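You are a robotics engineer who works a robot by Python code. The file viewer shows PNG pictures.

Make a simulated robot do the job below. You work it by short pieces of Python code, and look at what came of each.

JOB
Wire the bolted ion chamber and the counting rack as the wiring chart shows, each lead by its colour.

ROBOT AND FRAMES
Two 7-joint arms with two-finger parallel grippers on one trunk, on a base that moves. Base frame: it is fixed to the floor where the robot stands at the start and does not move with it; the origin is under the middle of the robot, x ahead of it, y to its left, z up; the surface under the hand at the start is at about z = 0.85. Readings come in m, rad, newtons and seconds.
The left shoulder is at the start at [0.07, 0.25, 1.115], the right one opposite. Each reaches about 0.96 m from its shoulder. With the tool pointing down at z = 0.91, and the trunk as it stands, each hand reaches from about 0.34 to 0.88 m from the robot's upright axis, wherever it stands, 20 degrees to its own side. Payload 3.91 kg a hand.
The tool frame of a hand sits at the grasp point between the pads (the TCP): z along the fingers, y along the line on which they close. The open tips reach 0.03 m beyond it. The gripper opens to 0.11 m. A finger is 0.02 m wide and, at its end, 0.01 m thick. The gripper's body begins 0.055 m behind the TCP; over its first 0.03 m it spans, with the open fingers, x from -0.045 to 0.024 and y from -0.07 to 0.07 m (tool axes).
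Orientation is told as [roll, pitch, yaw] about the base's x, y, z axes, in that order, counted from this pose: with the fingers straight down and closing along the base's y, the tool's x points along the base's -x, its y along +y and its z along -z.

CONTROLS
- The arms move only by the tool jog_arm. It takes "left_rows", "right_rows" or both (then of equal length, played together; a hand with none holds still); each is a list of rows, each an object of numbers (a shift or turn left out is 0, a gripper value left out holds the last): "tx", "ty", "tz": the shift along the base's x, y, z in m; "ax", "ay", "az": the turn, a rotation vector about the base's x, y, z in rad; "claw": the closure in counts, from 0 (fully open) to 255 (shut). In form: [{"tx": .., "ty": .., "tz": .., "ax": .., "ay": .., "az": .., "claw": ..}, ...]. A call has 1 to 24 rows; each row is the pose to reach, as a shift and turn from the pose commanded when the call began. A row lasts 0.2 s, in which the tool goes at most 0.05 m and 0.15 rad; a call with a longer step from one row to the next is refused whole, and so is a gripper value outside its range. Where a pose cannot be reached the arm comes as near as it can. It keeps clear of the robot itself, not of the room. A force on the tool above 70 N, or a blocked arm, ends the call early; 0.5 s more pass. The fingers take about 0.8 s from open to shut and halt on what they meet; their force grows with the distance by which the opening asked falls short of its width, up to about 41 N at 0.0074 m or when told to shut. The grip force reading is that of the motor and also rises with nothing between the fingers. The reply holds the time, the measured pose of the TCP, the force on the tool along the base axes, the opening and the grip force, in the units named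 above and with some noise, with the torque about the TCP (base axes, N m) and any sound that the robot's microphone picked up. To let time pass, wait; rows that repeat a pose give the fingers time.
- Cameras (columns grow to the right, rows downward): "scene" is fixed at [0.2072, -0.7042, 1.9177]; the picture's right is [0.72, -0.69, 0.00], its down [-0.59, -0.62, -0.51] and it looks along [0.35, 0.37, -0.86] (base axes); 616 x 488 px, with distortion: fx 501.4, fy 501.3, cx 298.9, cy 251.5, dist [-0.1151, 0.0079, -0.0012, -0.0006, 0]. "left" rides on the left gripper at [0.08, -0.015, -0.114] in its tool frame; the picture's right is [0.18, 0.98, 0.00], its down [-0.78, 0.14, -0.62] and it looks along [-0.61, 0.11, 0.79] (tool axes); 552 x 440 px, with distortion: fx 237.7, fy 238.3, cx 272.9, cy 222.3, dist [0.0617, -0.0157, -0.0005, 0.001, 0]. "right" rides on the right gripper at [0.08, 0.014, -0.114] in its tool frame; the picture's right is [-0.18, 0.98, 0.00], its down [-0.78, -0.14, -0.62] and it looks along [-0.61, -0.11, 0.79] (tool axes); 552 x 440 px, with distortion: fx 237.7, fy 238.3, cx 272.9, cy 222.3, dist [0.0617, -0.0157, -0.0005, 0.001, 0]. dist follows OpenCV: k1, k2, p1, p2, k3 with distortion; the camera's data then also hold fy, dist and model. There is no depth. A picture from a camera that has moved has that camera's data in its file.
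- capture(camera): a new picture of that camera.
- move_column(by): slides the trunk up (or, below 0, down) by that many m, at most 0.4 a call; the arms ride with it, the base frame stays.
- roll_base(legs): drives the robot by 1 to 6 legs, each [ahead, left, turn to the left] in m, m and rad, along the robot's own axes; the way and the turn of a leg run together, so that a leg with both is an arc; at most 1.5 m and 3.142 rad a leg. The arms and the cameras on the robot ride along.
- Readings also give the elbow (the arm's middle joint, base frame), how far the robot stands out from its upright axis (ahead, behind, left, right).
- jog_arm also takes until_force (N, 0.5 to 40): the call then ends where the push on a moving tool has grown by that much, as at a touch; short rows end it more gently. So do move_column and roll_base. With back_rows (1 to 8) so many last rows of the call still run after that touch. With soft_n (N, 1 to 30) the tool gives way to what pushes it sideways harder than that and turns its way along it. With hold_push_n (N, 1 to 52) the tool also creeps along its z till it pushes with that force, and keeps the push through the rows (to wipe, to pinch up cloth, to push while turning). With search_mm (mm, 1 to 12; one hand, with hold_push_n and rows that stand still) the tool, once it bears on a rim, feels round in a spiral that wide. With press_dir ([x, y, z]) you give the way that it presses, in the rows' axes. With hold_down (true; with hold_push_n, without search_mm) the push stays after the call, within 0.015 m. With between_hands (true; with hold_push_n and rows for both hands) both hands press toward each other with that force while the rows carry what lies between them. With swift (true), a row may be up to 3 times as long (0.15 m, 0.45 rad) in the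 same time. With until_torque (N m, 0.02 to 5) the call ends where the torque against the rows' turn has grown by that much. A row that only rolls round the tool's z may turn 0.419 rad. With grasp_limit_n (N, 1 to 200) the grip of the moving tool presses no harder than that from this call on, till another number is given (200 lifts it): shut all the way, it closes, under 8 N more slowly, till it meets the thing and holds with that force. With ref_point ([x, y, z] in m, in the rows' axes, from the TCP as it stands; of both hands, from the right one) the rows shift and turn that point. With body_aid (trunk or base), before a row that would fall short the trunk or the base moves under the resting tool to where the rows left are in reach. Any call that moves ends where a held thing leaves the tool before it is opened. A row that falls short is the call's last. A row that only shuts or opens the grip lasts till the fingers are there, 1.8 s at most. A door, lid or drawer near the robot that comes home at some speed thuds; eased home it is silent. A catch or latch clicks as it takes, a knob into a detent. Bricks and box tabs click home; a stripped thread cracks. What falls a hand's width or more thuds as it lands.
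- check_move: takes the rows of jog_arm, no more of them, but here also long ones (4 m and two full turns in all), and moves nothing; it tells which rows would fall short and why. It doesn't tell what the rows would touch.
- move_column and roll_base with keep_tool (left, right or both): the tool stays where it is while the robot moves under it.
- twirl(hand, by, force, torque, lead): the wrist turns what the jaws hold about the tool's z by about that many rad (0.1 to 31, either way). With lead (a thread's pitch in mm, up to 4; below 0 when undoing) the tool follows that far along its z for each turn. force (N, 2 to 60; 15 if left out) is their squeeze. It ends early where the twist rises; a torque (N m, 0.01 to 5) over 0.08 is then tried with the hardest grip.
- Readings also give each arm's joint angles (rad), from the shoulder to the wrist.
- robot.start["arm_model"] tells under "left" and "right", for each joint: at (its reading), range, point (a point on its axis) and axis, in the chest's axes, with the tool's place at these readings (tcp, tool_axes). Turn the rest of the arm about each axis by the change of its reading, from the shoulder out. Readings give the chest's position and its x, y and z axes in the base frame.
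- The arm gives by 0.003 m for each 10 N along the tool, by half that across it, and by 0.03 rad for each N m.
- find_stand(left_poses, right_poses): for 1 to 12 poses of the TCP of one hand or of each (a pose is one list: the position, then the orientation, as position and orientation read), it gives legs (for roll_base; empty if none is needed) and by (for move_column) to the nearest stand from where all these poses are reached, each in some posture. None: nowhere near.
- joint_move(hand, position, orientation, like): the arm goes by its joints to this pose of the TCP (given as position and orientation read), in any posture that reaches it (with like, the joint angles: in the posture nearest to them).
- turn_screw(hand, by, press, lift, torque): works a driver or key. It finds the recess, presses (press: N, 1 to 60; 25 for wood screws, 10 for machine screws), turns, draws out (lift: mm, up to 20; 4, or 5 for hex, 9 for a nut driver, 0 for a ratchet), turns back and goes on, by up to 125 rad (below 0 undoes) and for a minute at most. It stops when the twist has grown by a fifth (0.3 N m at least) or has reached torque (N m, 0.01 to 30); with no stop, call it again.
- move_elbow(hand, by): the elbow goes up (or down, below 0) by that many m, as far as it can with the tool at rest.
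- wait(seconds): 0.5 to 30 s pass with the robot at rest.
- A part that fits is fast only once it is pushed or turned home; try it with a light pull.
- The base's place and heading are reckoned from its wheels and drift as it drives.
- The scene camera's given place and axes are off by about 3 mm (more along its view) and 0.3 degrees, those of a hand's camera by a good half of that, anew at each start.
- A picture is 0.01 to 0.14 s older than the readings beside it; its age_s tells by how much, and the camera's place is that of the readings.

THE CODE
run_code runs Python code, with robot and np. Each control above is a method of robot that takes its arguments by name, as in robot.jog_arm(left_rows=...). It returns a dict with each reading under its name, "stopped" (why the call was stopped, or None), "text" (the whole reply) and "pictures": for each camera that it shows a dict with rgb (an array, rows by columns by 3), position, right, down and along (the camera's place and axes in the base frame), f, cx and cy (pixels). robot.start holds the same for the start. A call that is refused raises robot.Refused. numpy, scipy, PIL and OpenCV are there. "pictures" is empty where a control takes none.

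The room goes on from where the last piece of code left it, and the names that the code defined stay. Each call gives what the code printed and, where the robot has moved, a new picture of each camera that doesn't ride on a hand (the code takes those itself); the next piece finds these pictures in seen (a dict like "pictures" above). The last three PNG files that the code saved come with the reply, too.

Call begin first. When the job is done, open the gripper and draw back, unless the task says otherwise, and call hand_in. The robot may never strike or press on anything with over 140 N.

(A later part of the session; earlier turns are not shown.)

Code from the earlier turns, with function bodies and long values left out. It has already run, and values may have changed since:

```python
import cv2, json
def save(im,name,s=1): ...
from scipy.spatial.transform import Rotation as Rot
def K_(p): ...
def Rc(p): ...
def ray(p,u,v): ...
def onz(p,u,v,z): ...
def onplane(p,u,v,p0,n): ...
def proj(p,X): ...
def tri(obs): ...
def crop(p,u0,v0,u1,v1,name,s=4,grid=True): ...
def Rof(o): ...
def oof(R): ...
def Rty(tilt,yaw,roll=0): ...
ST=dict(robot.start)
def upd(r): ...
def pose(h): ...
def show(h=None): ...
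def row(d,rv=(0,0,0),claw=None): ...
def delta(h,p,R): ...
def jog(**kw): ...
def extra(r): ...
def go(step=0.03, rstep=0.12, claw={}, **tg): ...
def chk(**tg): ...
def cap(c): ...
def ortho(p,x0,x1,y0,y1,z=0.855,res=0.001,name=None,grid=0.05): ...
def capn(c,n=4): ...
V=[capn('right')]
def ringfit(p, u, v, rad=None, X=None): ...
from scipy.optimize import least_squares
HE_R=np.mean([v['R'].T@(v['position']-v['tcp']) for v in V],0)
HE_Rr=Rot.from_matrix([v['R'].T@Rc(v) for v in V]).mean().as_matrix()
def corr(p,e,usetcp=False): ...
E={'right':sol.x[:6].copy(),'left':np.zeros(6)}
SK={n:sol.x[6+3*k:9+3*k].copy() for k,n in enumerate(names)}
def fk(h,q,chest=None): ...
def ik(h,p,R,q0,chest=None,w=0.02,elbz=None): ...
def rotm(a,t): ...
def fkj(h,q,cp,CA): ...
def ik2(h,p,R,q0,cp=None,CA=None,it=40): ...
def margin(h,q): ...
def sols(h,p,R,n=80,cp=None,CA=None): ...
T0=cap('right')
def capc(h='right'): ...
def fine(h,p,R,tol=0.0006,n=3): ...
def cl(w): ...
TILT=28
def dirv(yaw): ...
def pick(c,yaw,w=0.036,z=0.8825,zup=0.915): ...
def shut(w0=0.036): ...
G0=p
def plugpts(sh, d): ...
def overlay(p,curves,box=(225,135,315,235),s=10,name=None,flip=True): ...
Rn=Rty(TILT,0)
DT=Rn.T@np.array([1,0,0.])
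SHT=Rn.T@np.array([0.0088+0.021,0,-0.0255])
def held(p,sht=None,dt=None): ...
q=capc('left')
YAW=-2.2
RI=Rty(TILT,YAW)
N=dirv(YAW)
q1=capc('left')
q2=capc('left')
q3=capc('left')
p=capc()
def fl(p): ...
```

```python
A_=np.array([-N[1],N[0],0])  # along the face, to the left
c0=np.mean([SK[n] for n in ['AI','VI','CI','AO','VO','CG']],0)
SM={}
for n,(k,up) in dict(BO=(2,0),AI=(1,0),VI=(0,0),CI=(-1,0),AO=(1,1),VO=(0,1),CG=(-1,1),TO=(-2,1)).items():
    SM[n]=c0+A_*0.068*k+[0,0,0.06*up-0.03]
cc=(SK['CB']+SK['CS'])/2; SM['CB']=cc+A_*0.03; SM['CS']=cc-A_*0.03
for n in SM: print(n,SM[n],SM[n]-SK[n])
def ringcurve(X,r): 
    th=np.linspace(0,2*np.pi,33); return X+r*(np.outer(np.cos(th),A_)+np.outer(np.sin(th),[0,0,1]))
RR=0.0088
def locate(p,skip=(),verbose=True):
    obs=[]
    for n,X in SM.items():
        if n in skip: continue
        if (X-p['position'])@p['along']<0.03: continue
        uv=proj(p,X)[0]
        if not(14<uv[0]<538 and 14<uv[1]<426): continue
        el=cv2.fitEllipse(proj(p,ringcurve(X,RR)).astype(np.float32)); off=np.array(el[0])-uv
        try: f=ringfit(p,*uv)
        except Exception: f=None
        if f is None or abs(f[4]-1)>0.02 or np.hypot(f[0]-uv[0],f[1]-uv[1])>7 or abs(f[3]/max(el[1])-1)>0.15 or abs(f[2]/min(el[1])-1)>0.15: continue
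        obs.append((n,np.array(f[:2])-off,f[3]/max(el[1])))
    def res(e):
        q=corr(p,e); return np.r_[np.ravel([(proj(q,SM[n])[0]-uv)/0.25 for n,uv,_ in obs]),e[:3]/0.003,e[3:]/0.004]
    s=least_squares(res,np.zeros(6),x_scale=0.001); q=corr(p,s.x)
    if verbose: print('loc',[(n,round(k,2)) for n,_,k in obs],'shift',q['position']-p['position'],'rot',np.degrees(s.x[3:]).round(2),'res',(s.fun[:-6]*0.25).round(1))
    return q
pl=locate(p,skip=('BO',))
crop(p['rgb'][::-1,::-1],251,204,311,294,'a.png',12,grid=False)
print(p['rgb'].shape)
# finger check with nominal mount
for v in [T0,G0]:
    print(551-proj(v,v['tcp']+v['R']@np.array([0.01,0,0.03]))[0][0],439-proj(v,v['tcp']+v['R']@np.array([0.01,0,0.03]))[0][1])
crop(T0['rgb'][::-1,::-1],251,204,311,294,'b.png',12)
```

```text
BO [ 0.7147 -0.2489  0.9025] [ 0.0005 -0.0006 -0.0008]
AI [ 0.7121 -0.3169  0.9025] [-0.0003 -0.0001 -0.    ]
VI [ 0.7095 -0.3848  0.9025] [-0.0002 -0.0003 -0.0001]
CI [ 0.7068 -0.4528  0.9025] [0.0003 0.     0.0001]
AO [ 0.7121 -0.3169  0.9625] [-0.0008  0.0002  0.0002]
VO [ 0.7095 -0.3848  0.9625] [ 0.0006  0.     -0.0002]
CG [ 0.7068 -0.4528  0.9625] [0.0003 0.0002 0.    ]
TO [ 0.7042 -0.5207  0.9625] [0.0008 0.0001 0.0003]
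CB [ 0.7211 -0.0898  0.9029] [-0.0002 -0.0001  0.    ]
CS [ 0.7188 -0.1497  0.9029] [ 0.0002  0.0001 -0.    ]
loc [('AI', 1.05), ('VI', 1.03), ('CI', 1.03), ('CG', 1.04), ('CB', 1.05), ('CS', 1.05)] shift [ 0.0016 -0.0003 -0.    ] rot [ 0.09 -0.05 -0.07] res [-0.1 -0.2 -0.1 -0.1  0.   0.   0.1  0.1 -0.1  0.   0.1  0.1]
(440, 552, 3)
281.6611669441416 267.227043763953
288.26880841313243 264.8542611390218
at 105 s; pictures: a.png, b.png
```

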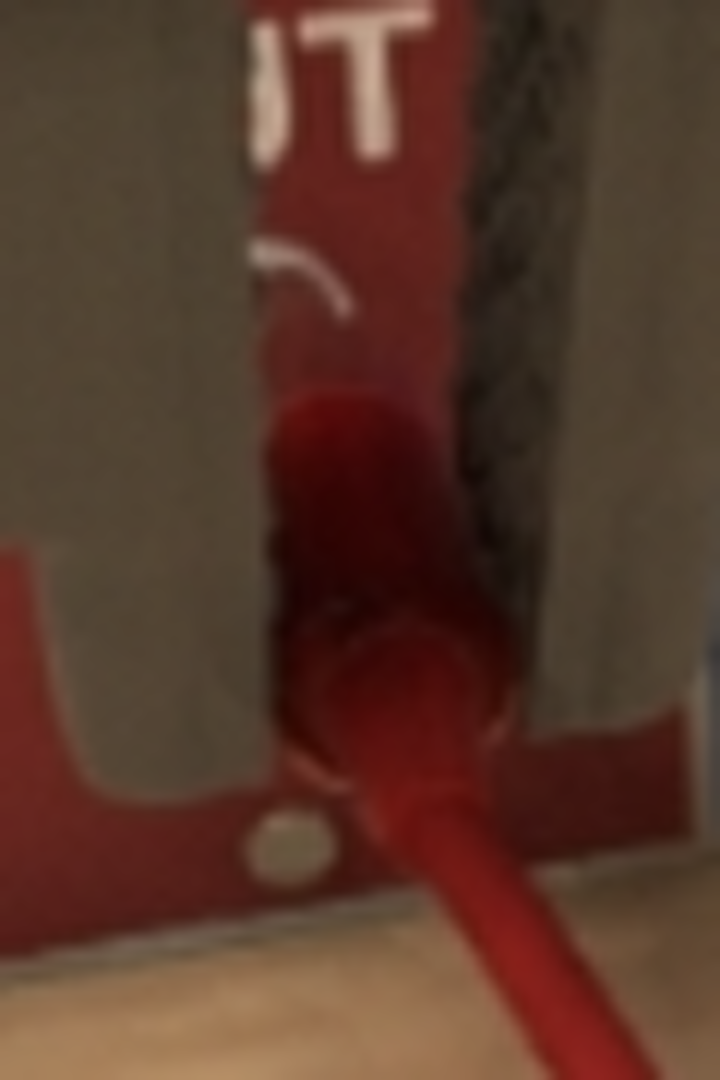

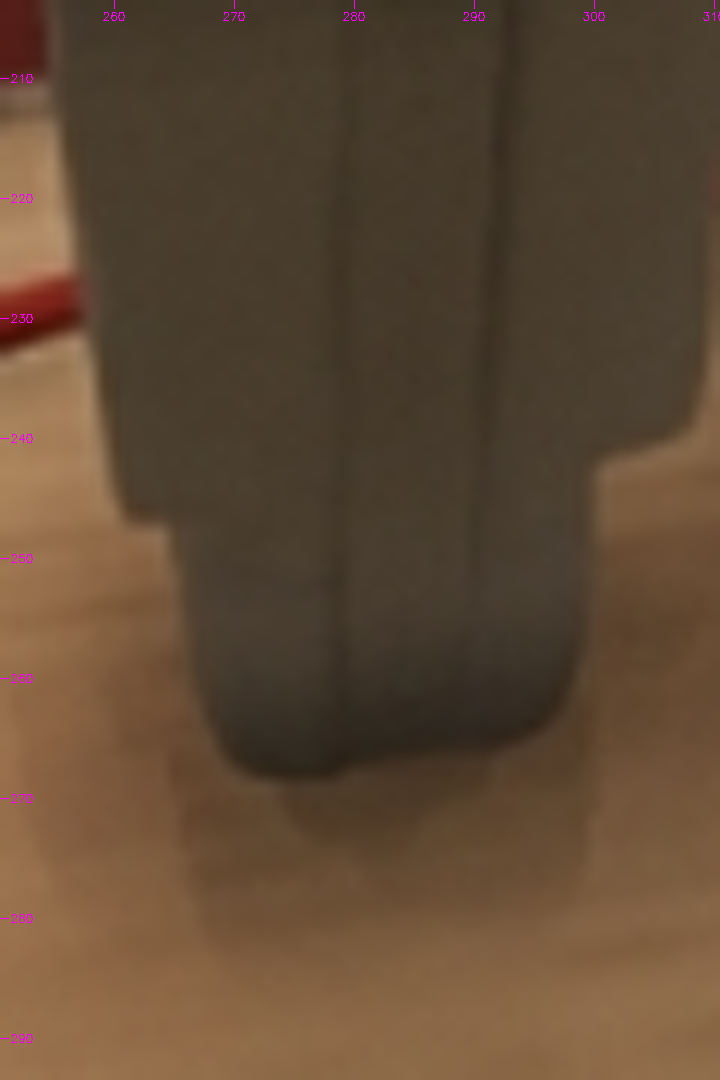

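```python
im=V[5]['rgb'][::-1,::-1]
a=crop(im,170,255,210,295,None,14); b=crop(im,350,222,390,262,None,14)
save(np.hstack([a,b]),'a.png')
crop(G0['rgb'][::-1,::-1],255,205,305,285,'b.png',14)
```

```text
at 105 s; pictures: a.png, b.png
```

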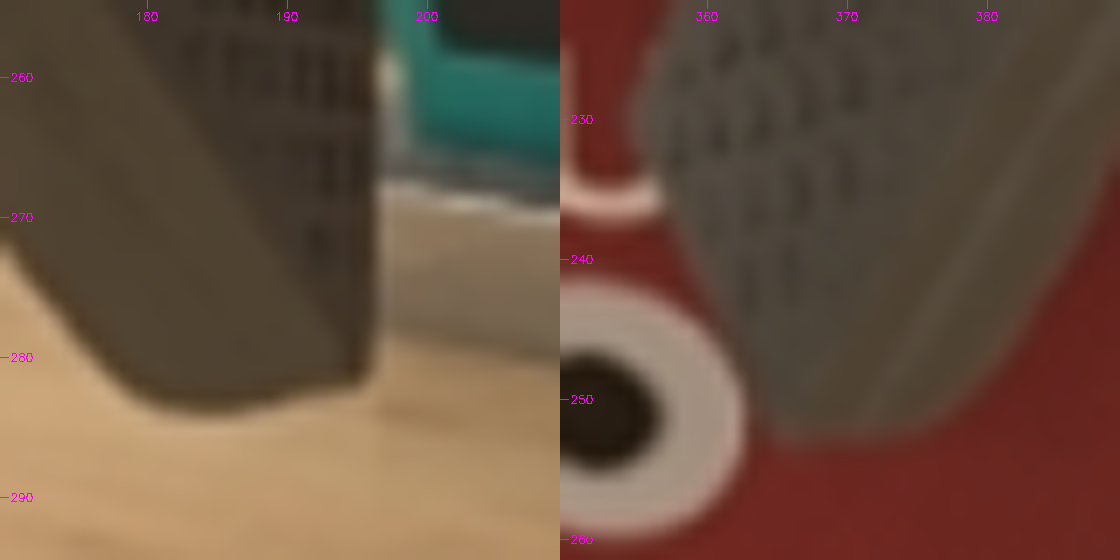

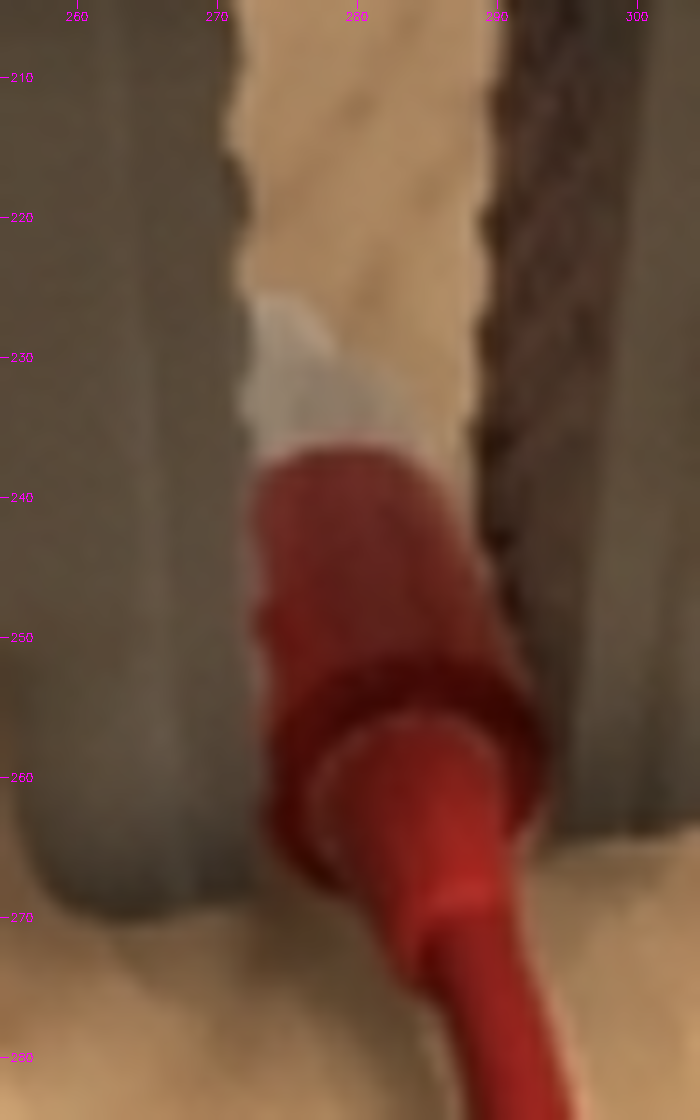

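```python
Erot=Rot.from_rotvec(E['right'][3:]).as_matrix()
def toolcam(t,R):
    q={k:V[0][k] for k in('f','fy','cx','cy','dist')}; q['position']=np.array(t); q['right'],q['down'],q['along']=R.T; return q
RC0=HE_Rr@Erot
fpts=np.array([[0.0095,0.055,0.0295],[0.0095,-0.055,0.0295],[0.0095,0,0.0295],[-0.0095,-0.055,0.0295]])
fuv=np.array([551,439])-np.array([[195.6,282.2],[365.0,253.2],[284.3,266.5],[354.2,230.0]])
def res(x):
    q=toolcam(HE_R+x[:3],RC0@Rot.from_rotvec(x[3:]).as_matrix())
    return np.r_[(proj(q,fpts)-fuv).ravel()/0.6,x[:3]/0.002,x[3:]/0.004]
s=least_squares(res,np.zeros(6),x_scale=.001); print(s.x,s.fun*0.6)
CT=HE_R+s.x[:3]; CR=RC0@Rot.from_rotvec(s.x[3:]).as_matrix(); print(CT)
TC=toolcam(CT,CR)
def plugcurves(sh,d,up):
    a=np.cross(d,up); a/=np.linalg.norm(a); b=np.cross(a,d); th=np.linspace(0,2*np.pi,25)
    return [sh+d*s+r*(np.outer(np.cos(th),a)+np.outer(np.sin(th),b)) for s,r in [(0.0135,0.002),(0.0115,0.0033),(0,0.0065),(-0.009,0.0065),(-0.030,0.0065),(-0.042,0.0027)]]
UPT=Rn.T@np.array([0,0,1.])
def sht(fwd,dn=0.026): return Rn.T@np.array([fwd,0,-dn])
def handview(p,fwd,dn=0.026,name='a.png',pitch=0):
    q=dict(TC); q['rgb']=p['rgb']; d=DT*np.cos(np.radians(pitch))+UPT*np.sin(np.radians(pitch))
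    return overlay(q,[(c,(0,255,255)) for c in plugcurves(sht(fwd,dn),d,UPT)],box=(240,145,300,225),name=name)
_=handview(G0,0.0305)
```

```text
[-0.0023  0.0009  0.0013 -0.0009  0.0004  0.0003] [-0.3285  0.128  -0.0453  0.0544  0.4476 -0.1465  0.0249  0.0058 -0.7021  0.2692  0.3957 -0.1326  0.0584  0.0385]
[ 0.0775  0.0154 -0.111 ]
at 105 s; pictures: a.png
```

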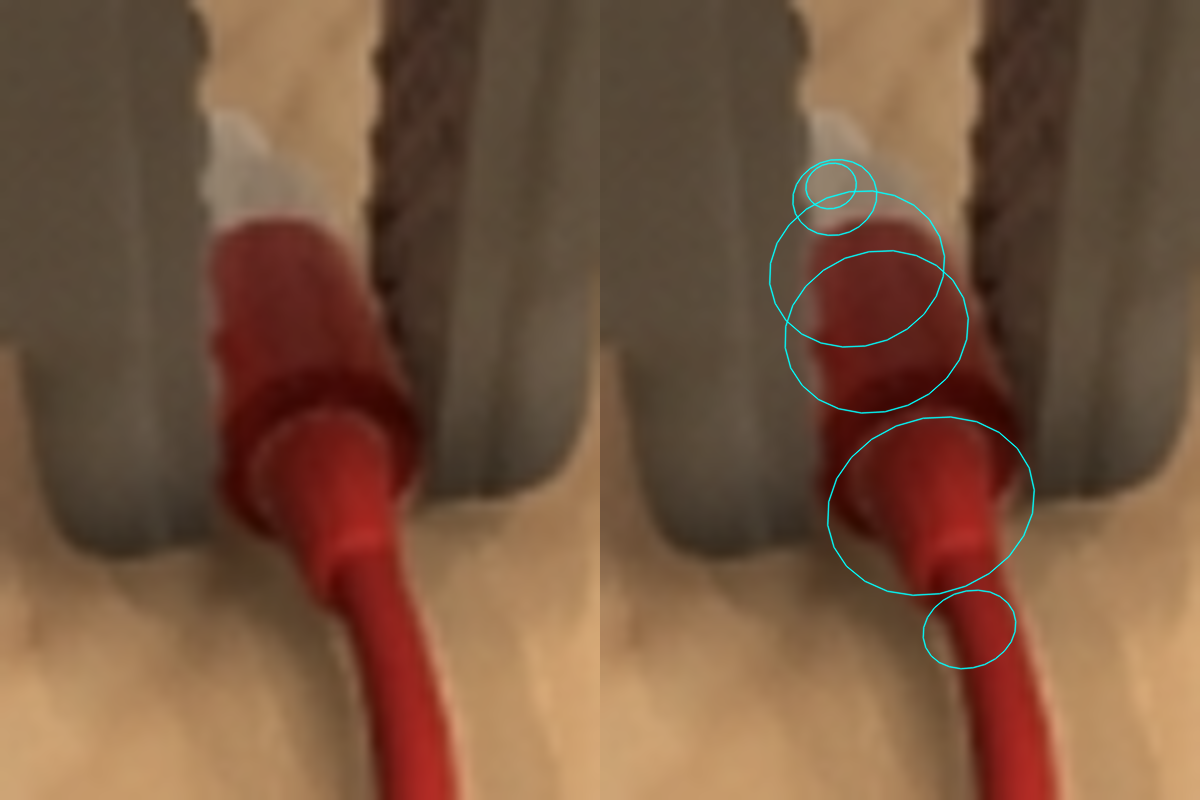

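```python
def toolpose(q):
    # tool pose in the socket frame from a located right-camera picture
    R=Rc(q)@CR.T; return q['position']-R@CT,R
tp,tR=toolpose(pl); print(tp,pl['tcp'],np.degrees(oof(tR)),np.degrees(oof(pl['R'])))
want=SM['BO']-N*(0.047+0.010)+[0,0,0.0245]
go(right=(pose('right')[0]+want-tp,RI),step=0.005)
print(chk(left=([0.615,-0.09,0.985],Rty(40,-68))))
go(left=([0.56,-0.05,1.04],Rty(40,-65)),claw={'left':0})
go(left=([0.615,-0.09,0.985],Rty(40,-68)),step=0.015); show()
q=capc('left'); p=capc(); pl=locate(p,skip=('BO',)); print(toolpose(pl)[0],want)
save(fl(q),'a.png',2)
```

```text
[ 0.6495 -0.2485  0.9386] [ 0.6504 -0.2489  0.9392] [  0.1316 -28.1028  -2.268 ] [  0.1719 -28.2468  -2.2345]
every row is in reach
left p [ 0.6155 -0.0904  0.9841] o [  0.1 -40.2 -68.1] F [-0.2, 0.6, -0.1] T [0.0, 0.0, -0.03] w 0.1102 gf 0.0 
    q [1.457, 0.354, -1.728, 1.637, -1.813, 0.686, -2.962] elb [0.4486, 0.3715, 1.2048]
right p [ 0.6589 -0.2485  0.9287] o [ -0.2 -27.9  -2.1] F [0.6, -0.9, -0.8] T [-0.02, -0.01, 0.0] w 0.0123 gf 38.5 
    q [1.435, 0.822, -1.784, 1.777, 0.932, -1.07, 1.211] elb [0.3559, -0.5275, 1.2072]
loc [('AI', 1.06), ('VI', 1.04), ('CI', 1.04), ('CG', 1.05), ('CB', 1.04), ('CS', 1.04)] shift [0.0017 0.0008 0.0002] rot [0.12 0.05 0.02] res [-0.1 -0.2 -0.1 -0.   0.   0.   0.1  0.1 -0.1 -0.   0.2  0.1]
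[ 0.6575 -0.2487  0.9277] [ 0.6577 -0.2467  0.927 ]
at 110 s; pictures: scene, a.png
```

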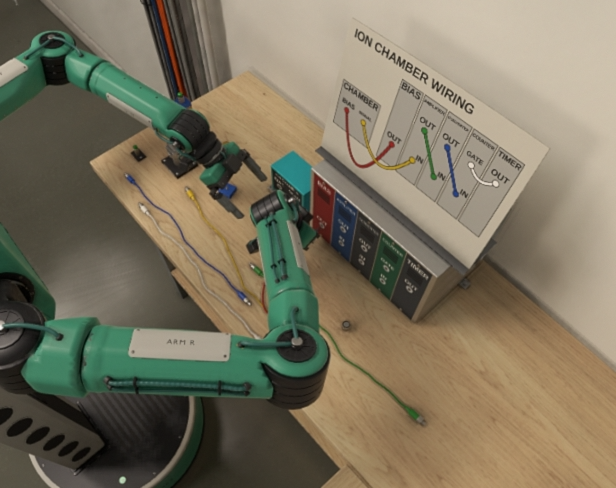

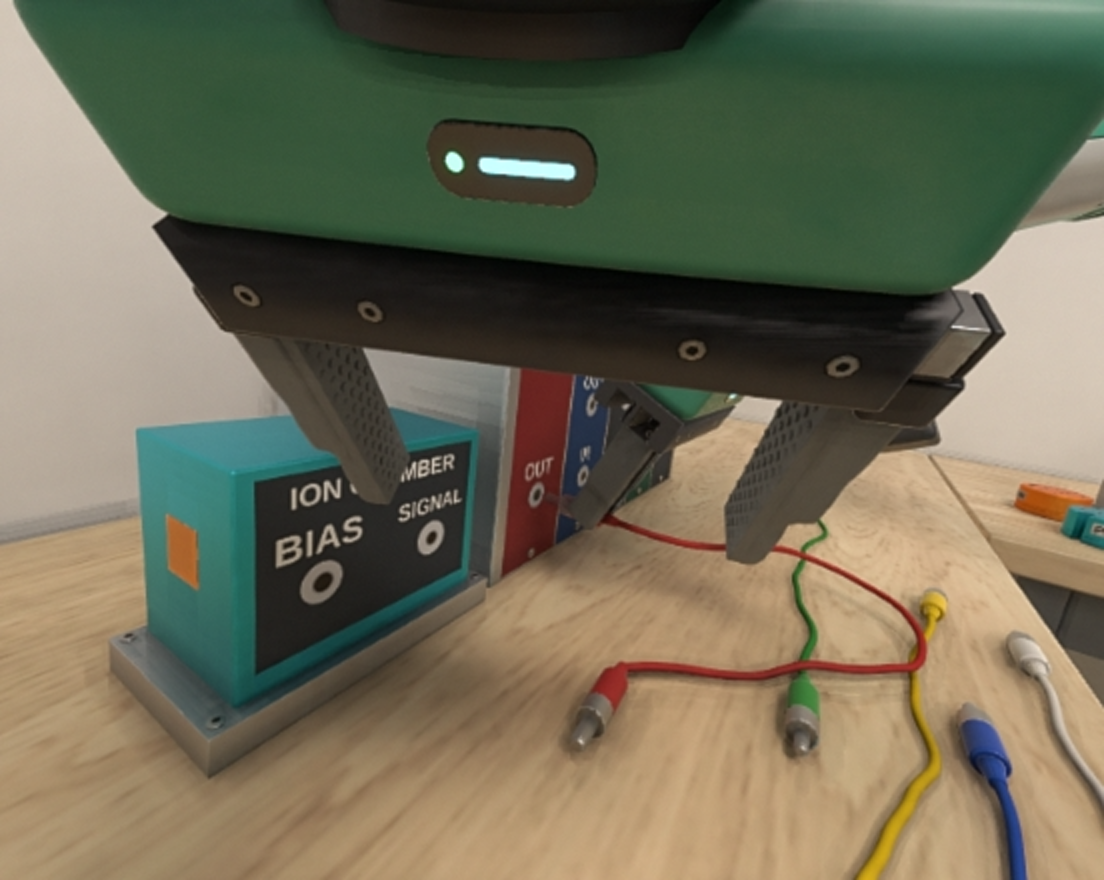

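```python
ql=locate(q)
tp,tR=toolpose(pl)
def wcurves(tp,tR,fwd,dn): return [(tp+c@tR.T,(0,255,255)) for c in plugcurves(sht(fwd,dn),DT,UPT)]
cv_=wcurves(tp,tR,0.033,0.0245)+[(ringcurve(SM['BO'],RR),(0,255,0)),(np.array([SM['BO'],SM['BO']-N*0.07]),(255,255,0))]
ql['rgb']=np.clip((q['rgb']/255.)**0.7*255,0,255).astype(np.uint8)
o=overlay(ql,cv_,box=(235,165,295,205),s=10)
o2=overlay(pl,cv_,box=(240,145,300,225),s=10)
save(np.vstack([o,o2]),'a.png')
```

```text
loc [('BO', 1.04), ('CB', 1.05), ('CS', 1.04)] shift [ 0.0024 -0.002  -0.0029] rot [0.13 0.03 0.05] res [-0.1 -0.1 -0.1  0.   0.2  0.1]
at 110 s; pictures: a.png
```

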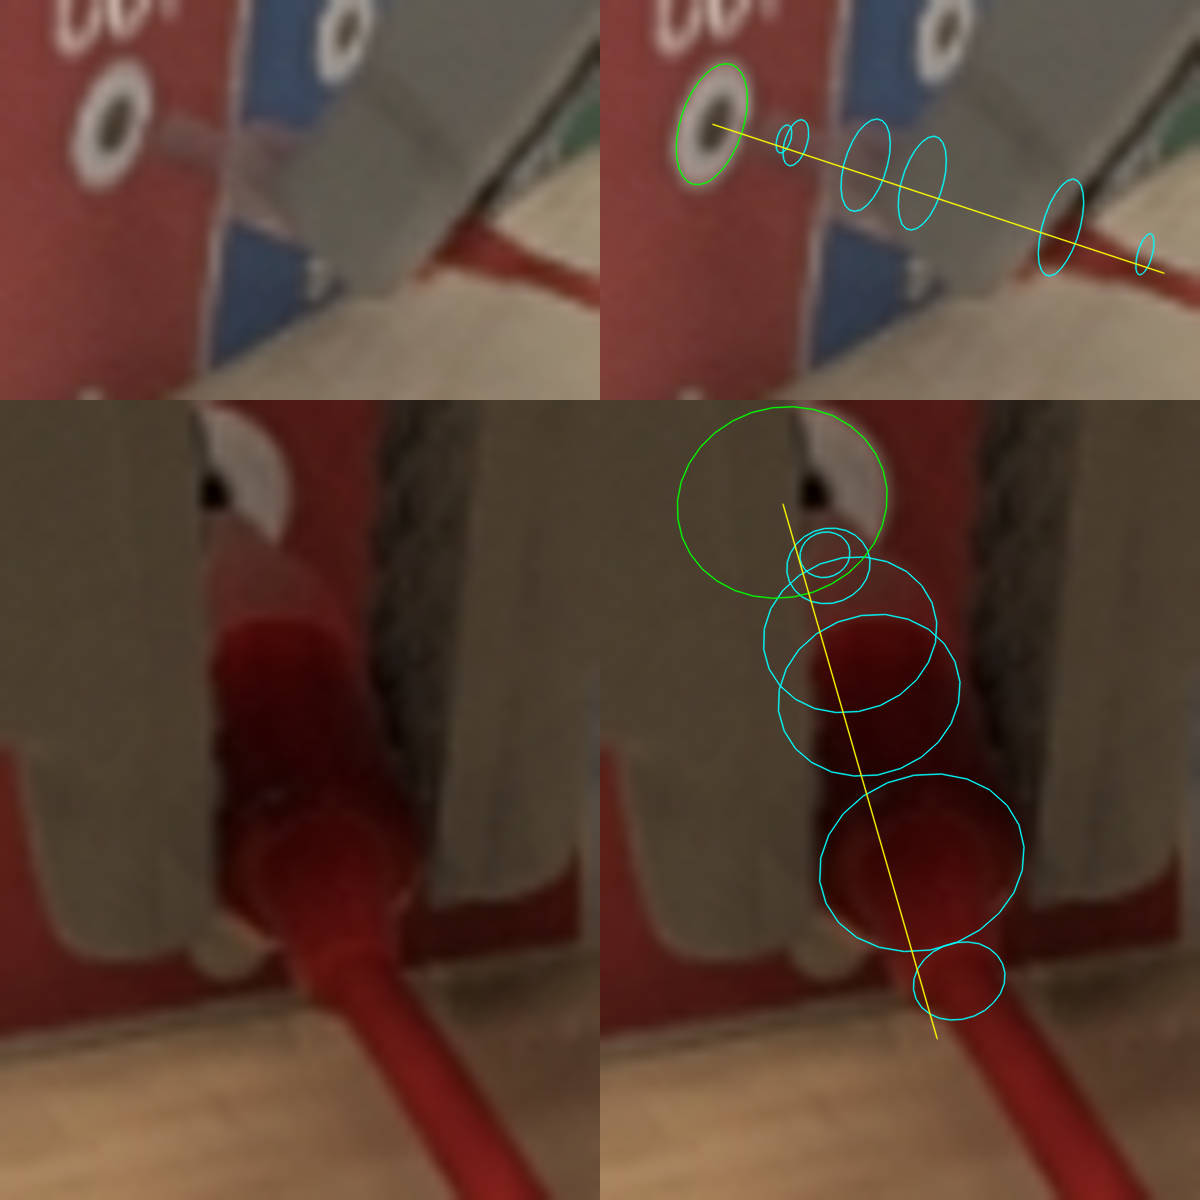

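```python
PIN=0.0155
def err(sock,fwd,dn,skip=(),verbose=False):
    p=capc(); pl=locate(p,skip=(sock,)+tuple(skip),verbose=verbose); tp,tR=toolpose(pl)
    tip=tp+tR@sht(fwd+PIN,dn); e=tip-SM[sock]
    return np.array([e@N,e@A_,e[2]]),pl,tp,tR
def aim(sock,fwd,dn=0.025,gap=0.004,skip=(),n=6,tol=0.0004,Rw=None):
    Rw=RI if Rw is None else Rw
    for i in range(n):
        e,pl,tp,tR=err(sock,fwd,dn,skip,verbose=(i==0)); rv=Rot.from_matrix(Rw@tR.T).as_rotvec()
        print('  err mm (in, left, up)',(e*1000).round(1),'rot',np.degrees(rv).round(2))
        if np.hypot(e[1],e[2])<tol and abs(e[0]+gap)<0.0015: break
        d=-(e[0]+gap)*N-e[1]*A_-e[2]*np.array([0,0,1.])
        if np.linalg.norm(rv)<0.008: rv=rv*0
        k=max(2,int(np.ceil(np.linalg.norm(d)/0.005)))
        jog(right_rows=[row(d*(j+1)/k,rv*(j+1)/k) for j in range(k)])
    return e,pl
FW=0.0345
e,pl=aim('BO',FW)
def push(dist,F,step=0.001):
    k=int(round(dist/step)); p0=pose('right')[0]
    r=jog(right_rows=[row(N*step*(j+1)) for j in range(k)],until_force=F)
    d=pose('right')[0]-p0; f=np.array(ST['right_ft_force'])
    print('  moved',(np.array([d@N,d@A_,d[2]])*1000).round(1),'F',np.array([f@N,f@A_,f[2]]).round(1),'T',ST['right_wrist_torque'],'w',ST['right_width'],extra(r),[l for l in r['text'].split('\n') if 'click' in l or 'sound' in l or 'heard' in l])
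    return r
r=push(0.012,5)
e,pl,tp,tR=err('BO',FW,0.025); print(e*1000,ST['right_ft_force'])
```

```text
loc [('AI', 1.06), ('VI', 1.04), ('CI', 1.04), ('CG', 1.05), ('CB', 1.04), ('CS', 1.04)] shift [0.0017 0.0009 0.0002] rot [0.11 0.05 0.02] res [-0.2 -0.2 -0.1 -0.   0.   0.   0.1  0.1 -0.1 -0.   0.2  0.1]
  err mm (in, left, up) [-7.3 -2.  -0.2] rot [ 0.22 -0.41 -0.02]
  err mm (in, left, up) [-4.3 -0.7  0.6] rot [-0.2  -0.12 -0.03]
  err mm (in, left, up) [-4.   1.  -0.3] rot [-0.2  -0.1  -0.04]
  err mm (in, left, up) [-3.8 -0.2  0.2] rot [-0.19 -0.1  -0.02]
STOPPED: stopped in row 12 (right hand): the force on the tool changed by as much as was asked; the commanded pose now lies on the row's line, as far along as the tool got
  moved [ 9.3  0.1 -0.7] F [ 3.1  0.8 -0.2] T [0.0, -0.05, 0.04] w 0.0123 {"right joints allow a turn about the tool's z of": [3.142, -4.538], 'stopped in row 12 (right hand)': "the force on the tool changed by as much as was asked; the commanded pose now lies on the row's line, as far along as the tool got"} []
[5.5879 0.5177 0.4413] [3.0, 0.8, 0.0]
at 118 s; pictures: scene
```

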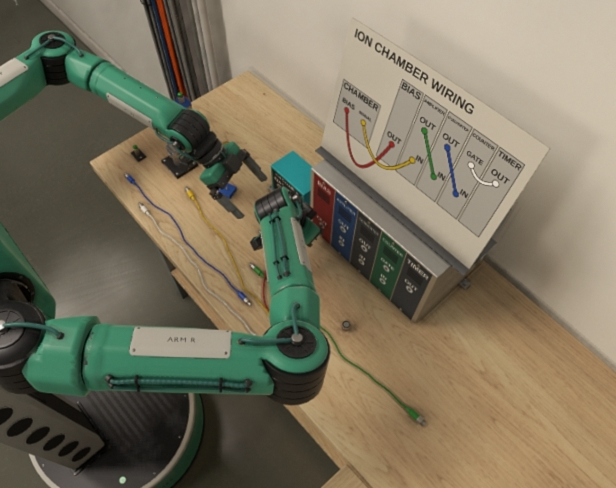

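```python
r=push(0.014,22); print(r['text'])
e,pl,tp,tR=err('BO',FW,0.025); print(e*1000,ST['right_ft_force'])
q=capc('left'); q['rgb']=np.clip((q['rgb']/255.)**0.7*255,0,255).astype(np.uint8)
a=crop(fl(q),245,215,325,275,None,10,grid=False); b=handview(pl,FW,0.025,name=None)
save(a,'a.png'); save(b,'b.png')
```

```text
moved [ 8.5 -0.2 -2. ] F [-13.8   0.7   3.5] T [0.05, 0.25, 0.01] w 0.0123 {"right joints allow a turn about the tool's z of": [3.142, -4.538], 'heard': 'snap'} ['heard: snap']
time_s: 120.7
left_position: [0.6141, -0.0903, 0.9853]
left_orientation: [0.001, -0.704, -1.188]
left_ft_force: [-0.4, -0.2, 0.0]
left_wrist_torque: [0.01, -0.02, -0.04]
left_width: 0.1102
left_finger_force: 0.0
left_joint angles: [1.457, 0.353, -1.728, 1.634, -1.812, 0.686, -2.965]
left_elbow: [0.4496, 0.371, 1.2034]
right_position: [0.6799, -0.2483, 0.928]
right_orientation: [0.006, -0.48, -0.038]
right_ft_force: [-13.8, 1.2, 3.5]
right_wrist_torque: [0.05, 0.25, 0.01]
right_width: 0.0123
right_finger_force: 38.3
right_joint angles: [1.428, 0.787, -1.763, 1.693, 0.976, -1.051, 1.154]
right_elbow: [0.3635, -0.5172, 1.2042]
right joints allow a turn about the tool's z of: [3.142, -4.538]
trunk travel left (down, up): [-0.685, 0.255]
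robot x, y, heading: [0.002, -0.0038, 0.002]
stands out: [0.702, 0.29, 0.44, 0.599]
chest position: [0.0022, -0.0002, 1.249]
chest axes: [[1.0, -0.0001, -0.0022], [0.0001, 1.0, 0.0005], [0.0022, -0.0005, 1.0]]
heard: snap
[13.2098  0.4789  0.527 ] [-14.4, 2.5, 3.7]
at 122 s; pictures: scene, a.png, b.png
```

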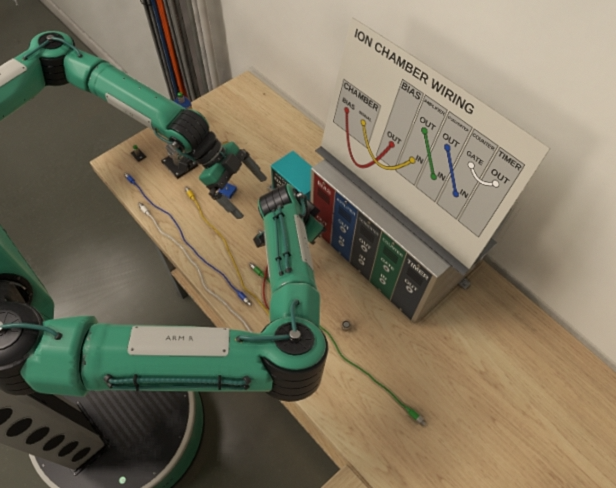

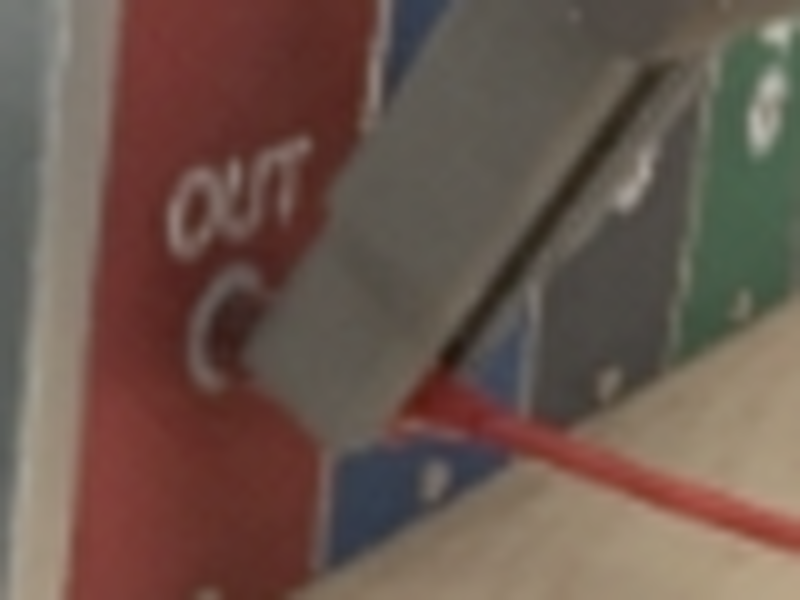

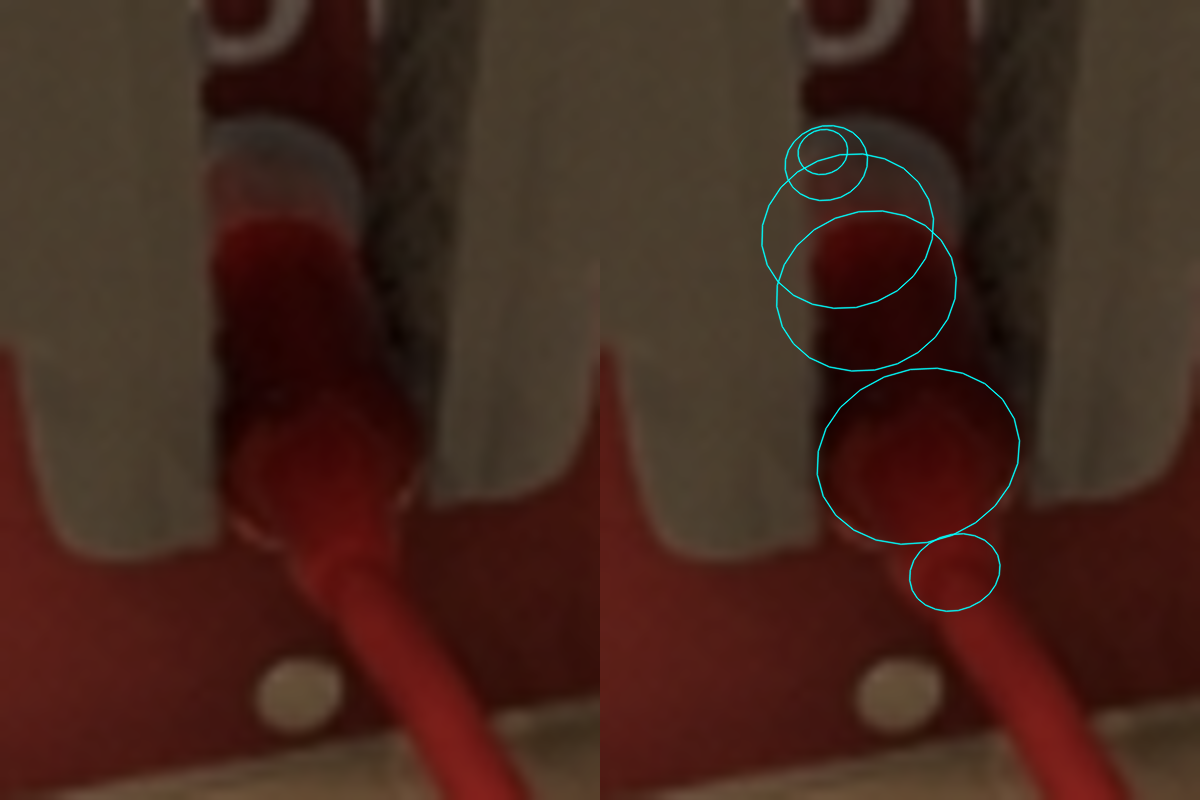

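```python
def state(sock,fw):
    e,pl,tp,tR=err(sock,fw,0.025); upd(robot.wait(seconds=0.5)); f=np.array(ST['right_ft_force'])
    print('  depth',(e*1000).round(1),'F',np.array([f@N,f@A_,f[2]]).round(1)); return e,f@N,pl
r=push(0.003,8); state('BO',FW)
for i in range(7):
    r=jog(right_rows=[row(-N*0.0008),row(-N*0.0016)]); e,f,pl=state('BO',FW)
    if f>3: break
```

```text
moved [0.2 0.2 0.1] F [-19.1  -0.8   4.7] T [0.0, 0.36, -0.01] w 0.0123 {"right joints allow a turn about the tool's z of": [3.142, -4.363]} []
  depth [13.3  0.5  0.5] F [-20.6  -1.3   4.1]
  depth [13.3  0.5  0.5] F [-16.2  -0.8   4. ]
  depth [13.3  0.5  0.5] F [-14.2  -1.1   3.2]
  depth [13.3  0.5  0.5] F [-11.    1.4   4.7]
  depth [13.3  0.5  0.5] F [-7.   0.4  2.9]
  depth [13.2  0.4  0.5] F [-0.2  0.7  1.7]
  depth [13.2  0.5  0.6] F [2.8 0.  1.4]
  depth [13.1  0.5  0.6] F [6.4 0.9 0.3]
at 135 s; pictures: scene
```

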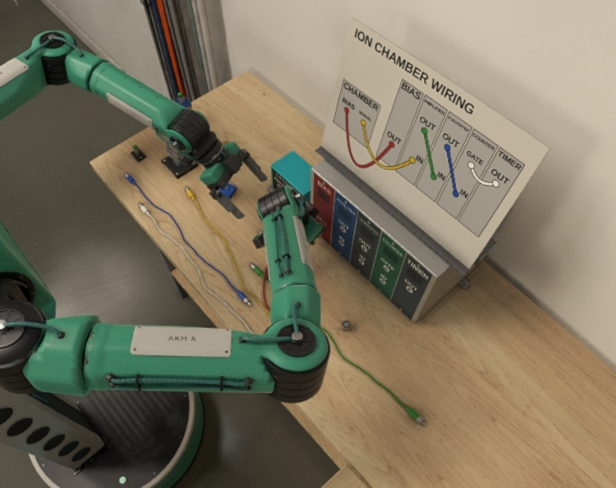

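```python
def release():
    jog(right_rows=[row([0,0,0],claw=cl(0.02)),row([0,0,0],claw=cl(0.03)),row([0,0,0],claw=cl(0.03))])
    u=-N*0.45+np.array([0,0,0.89])
    r=jog(right_rows=[row(u*s) for s in (0.005,0.01,0.02,0.03,0.045,0.06,0.08)])
jog(right_rows=[row(N*0.0015),row(N*0.003)]); state('BO',FW)
release(); p=capc(); q=capc('left')
go(left=([0.54,-0.02,1.08],Rty(38,-60))); go(left=([0.45,0.17,1.17],Rty(30,-45)))
go(right=([0.59,-0.17,1.0],Rty(28,40))); go(right=([0.60,-0.165,0.94],Rty(28,95))); show('right')
p2=capc()
save(np.vstack([np.hstack([fl(p),fl(q)]),np.hstack([fl(p2),fl(capc('left'))])]),'a.png')
_=ortho(p2,0.55,0.66,-0.22,-0.10,z=0.8565,res=0.00015,grid=0.01,name='b.png')
```

```text
depth [13.1  0.4  0.6] F [-1.7 -0.1  0.5]
right p [ 0.6015 -0.1647  0.9393] o [ -0.3 -28.1  94.9] F [0.0, 0.1, 0.2] T [-0.03, -0.03, 0.01] w 0.0306 gf 0.1 
    q [1.367, 0.784, -1.676, 1.639, 1.799, -1.002, -0.934] elb [0.3614, -0.5193, 1.1985]
at 150 s; pictures: scene, a.png, b.png
```

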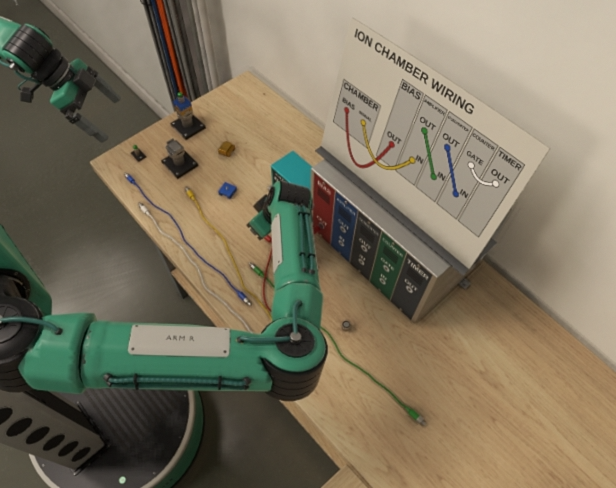

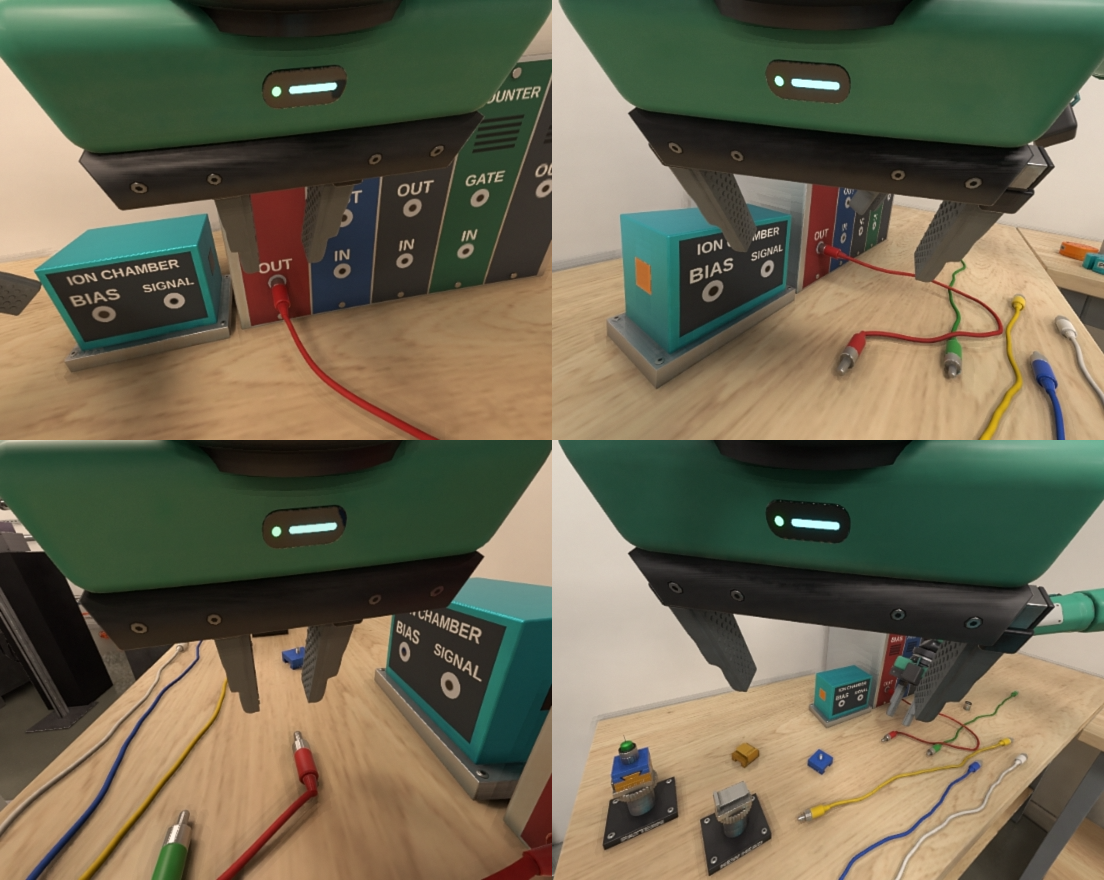

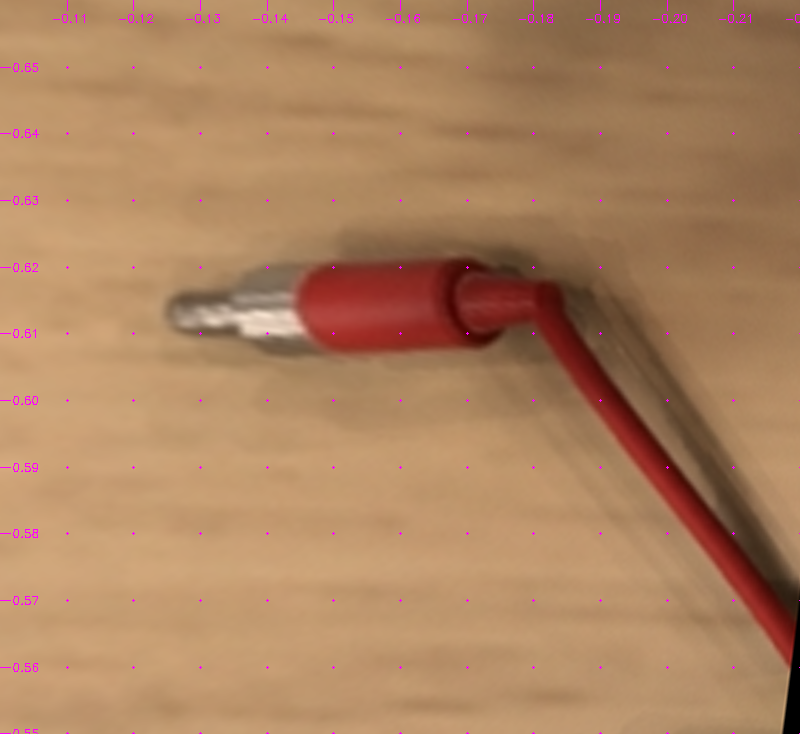

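```python
def camp(p):
    q=dict(p); q['position']=p['tcp']+p['R']@CT; q['right'],q['down'],q['along']=(p['R']@CR).T; return q
def conv(p,c,z=0.8565):
    # a point read from the ortho of p -> same pixel with the TCP-based camera
    uv=proj(p,[c[0],c[1],z])[0]; return onz(camp(p),*uv,z)
c=conv(p2,(0.6143,-0.162)); print(c)
r=pick(c,92,w=0.034)
if not r['stopped']:
    shut(0.034); G=capc(); _=handview(G,0.0345,0.025)
```

```text
[ 0.613  -0.1607  0.8565]
right p [ 0.6138 -0.1689  0.8832] o [ -0.2 -27.6  91.8] F [-0.4, 0.7, -0.3] T [0.0, 0.02, -0.01] w 0.0335 gf 0.1 
    q [1.302, 0.745, -1.707, 1.546, 1.778, -0.923, -0.949] elb [0.3651, -0.5068, 1.1733]
right p [ 0.6126 -0.1694  0.8814] o [  0.2 -28.2  91.7] F [0.1, -0.3, -0.8] T [0.0, 0.0, 0.01] w 0.0124 gf 37.2 
    q [1.302, 0.745, -1.717, 1.538, 1.798, -0.915, -0.965] elb [0.3634, -0.5082, 1.1743]
at 161 s; pictures: scene, a.png
```

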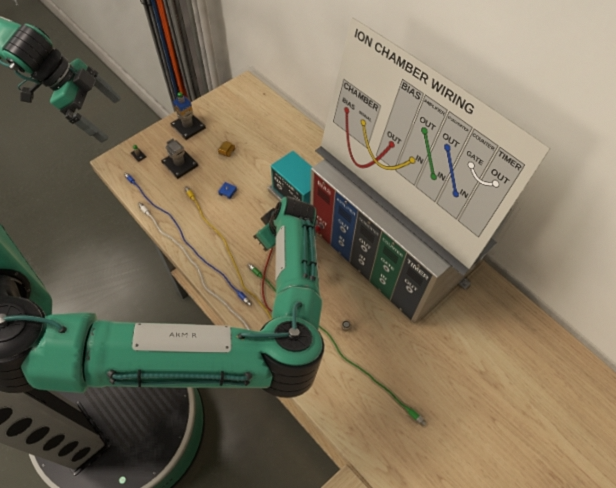

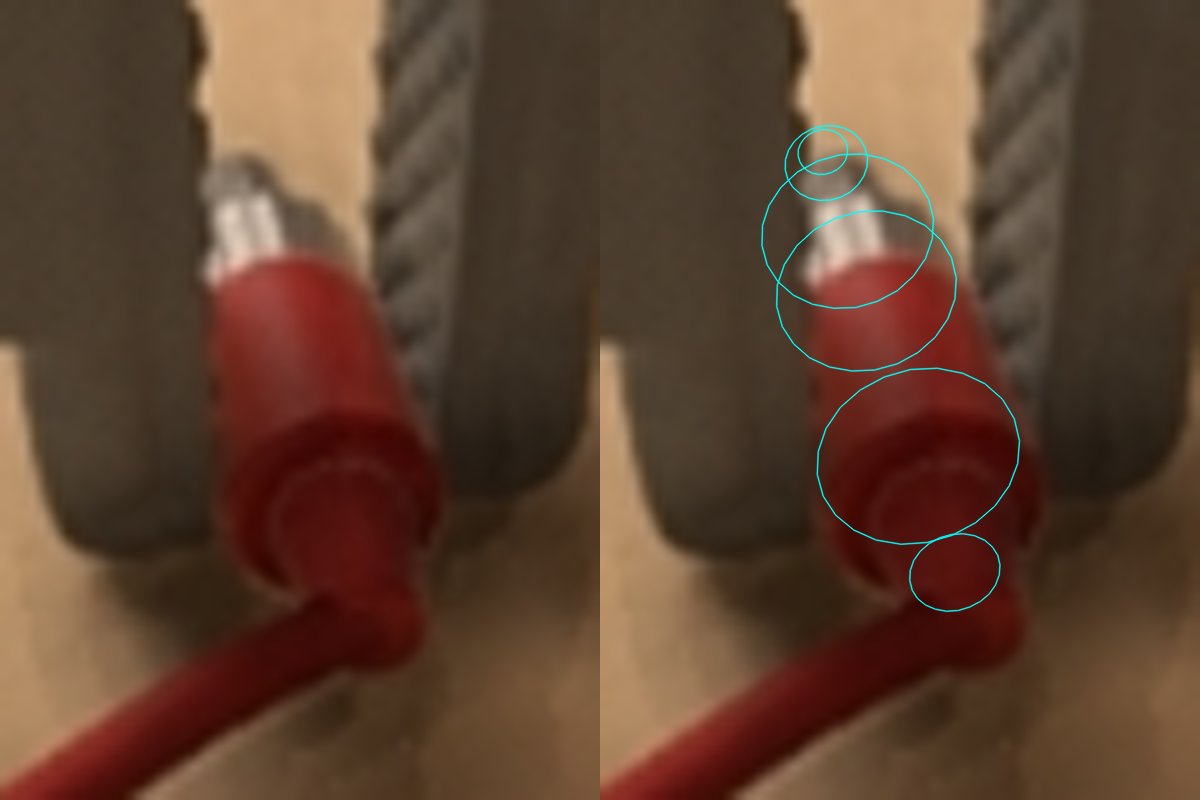

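```python
def tops(fwd,dn):
    cs=plugcurves(sht(fwd,dn),DT,UPT)
    return np.array([800-(proj(TC,cs[i])[:,1].max()-145+0.5)*10 for i in (3,4)])
def dn_of(G):
    # height of the plug's axis under the TCP, from the two pose readings at the grasp, relative to the first grasp
    def axisdn(G,cam): 
        R=Rc(cam)@CR.T; tp=cam['position']-R@CT
        return (tp+R@sht(0.02,0.025))[2]
    a=axisdn(G,G)-axisdn(G0,G0); b=axisdn(G,camp(G))-axisdn(G0,camp(G0)); print('dz cam, tcp',a,b)
    return 0.025+(a+b)/2
def fitfw(front,back,dn):
    s=least_squares(lambda x: tops(x[0],dn)+[5,4]-[front,back],[0.03],x_scale=0.001); print('fwd',s.x,'res',s.fun); return s.x[0]
DN=dn_of(G); FW=fitfw(254,412,DN); print(DN)
go(right=([0.612,-0.165,0.95],Rty(28,92)),step=0.015)
go(right=([0.63,-0.10,0.97],Rty(28,30)),step=0.015,rstep=0.08)
def approach(sock,fwd,dn,gap=0.02):
    t=SM[sock]-N*(fwd+PIN+gap)+[0,0,dn]
    go(right=(t,RI),step=0.012,rstep=0.08)
approach('CB',FW,DN); show('right')
e,pl=aim('CB',FW,DN)
a=handview(pl,FW,DN,name='a.png'); save(fl(pl),'b.png',2)
```

```text
dz cam, tcp -0.0007963946367112174 -0.0006398280661390476
fwd [0.0284] res [-5.1845  4.0175]
0.02428188864857487
right p [ 0.655  -0.0878  0.9258] o [ -0.3 -28.   -2.3] F [-0.3, 0.1, -0.1] T [0.01, -0.01, -0.02] w 0.0129 gf 38.4 
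    q [1.377, 0.478, -1.744, 1.679, 0.862, -1.229, 1.431] elb [0.4262, -0.4176, 1.1887]
loc [('AI', 1.06), ('AO', 1.05), ('CS', 1.04)] shift [0.0011 0.0012 0.001 ] rot [ 0.08 -0.05  0.08] res [-0.1 -0.   0.1 -0.1  0.1  0.1]
  err mm (in, left, up) [-22.8   0.4  -1.6] rot [ 0.25 -0.12  0.42]
  err mm (in, left, up) [-3.8  0.7  0.4] rot [-0.18  0.3  -0.27]
  err mm (in, left, up) [-3.8 -0.2  0.1] rot [-0.12  0.21 -0.2 ]
at 171 s; pictures: scene, a.png, b.png
```

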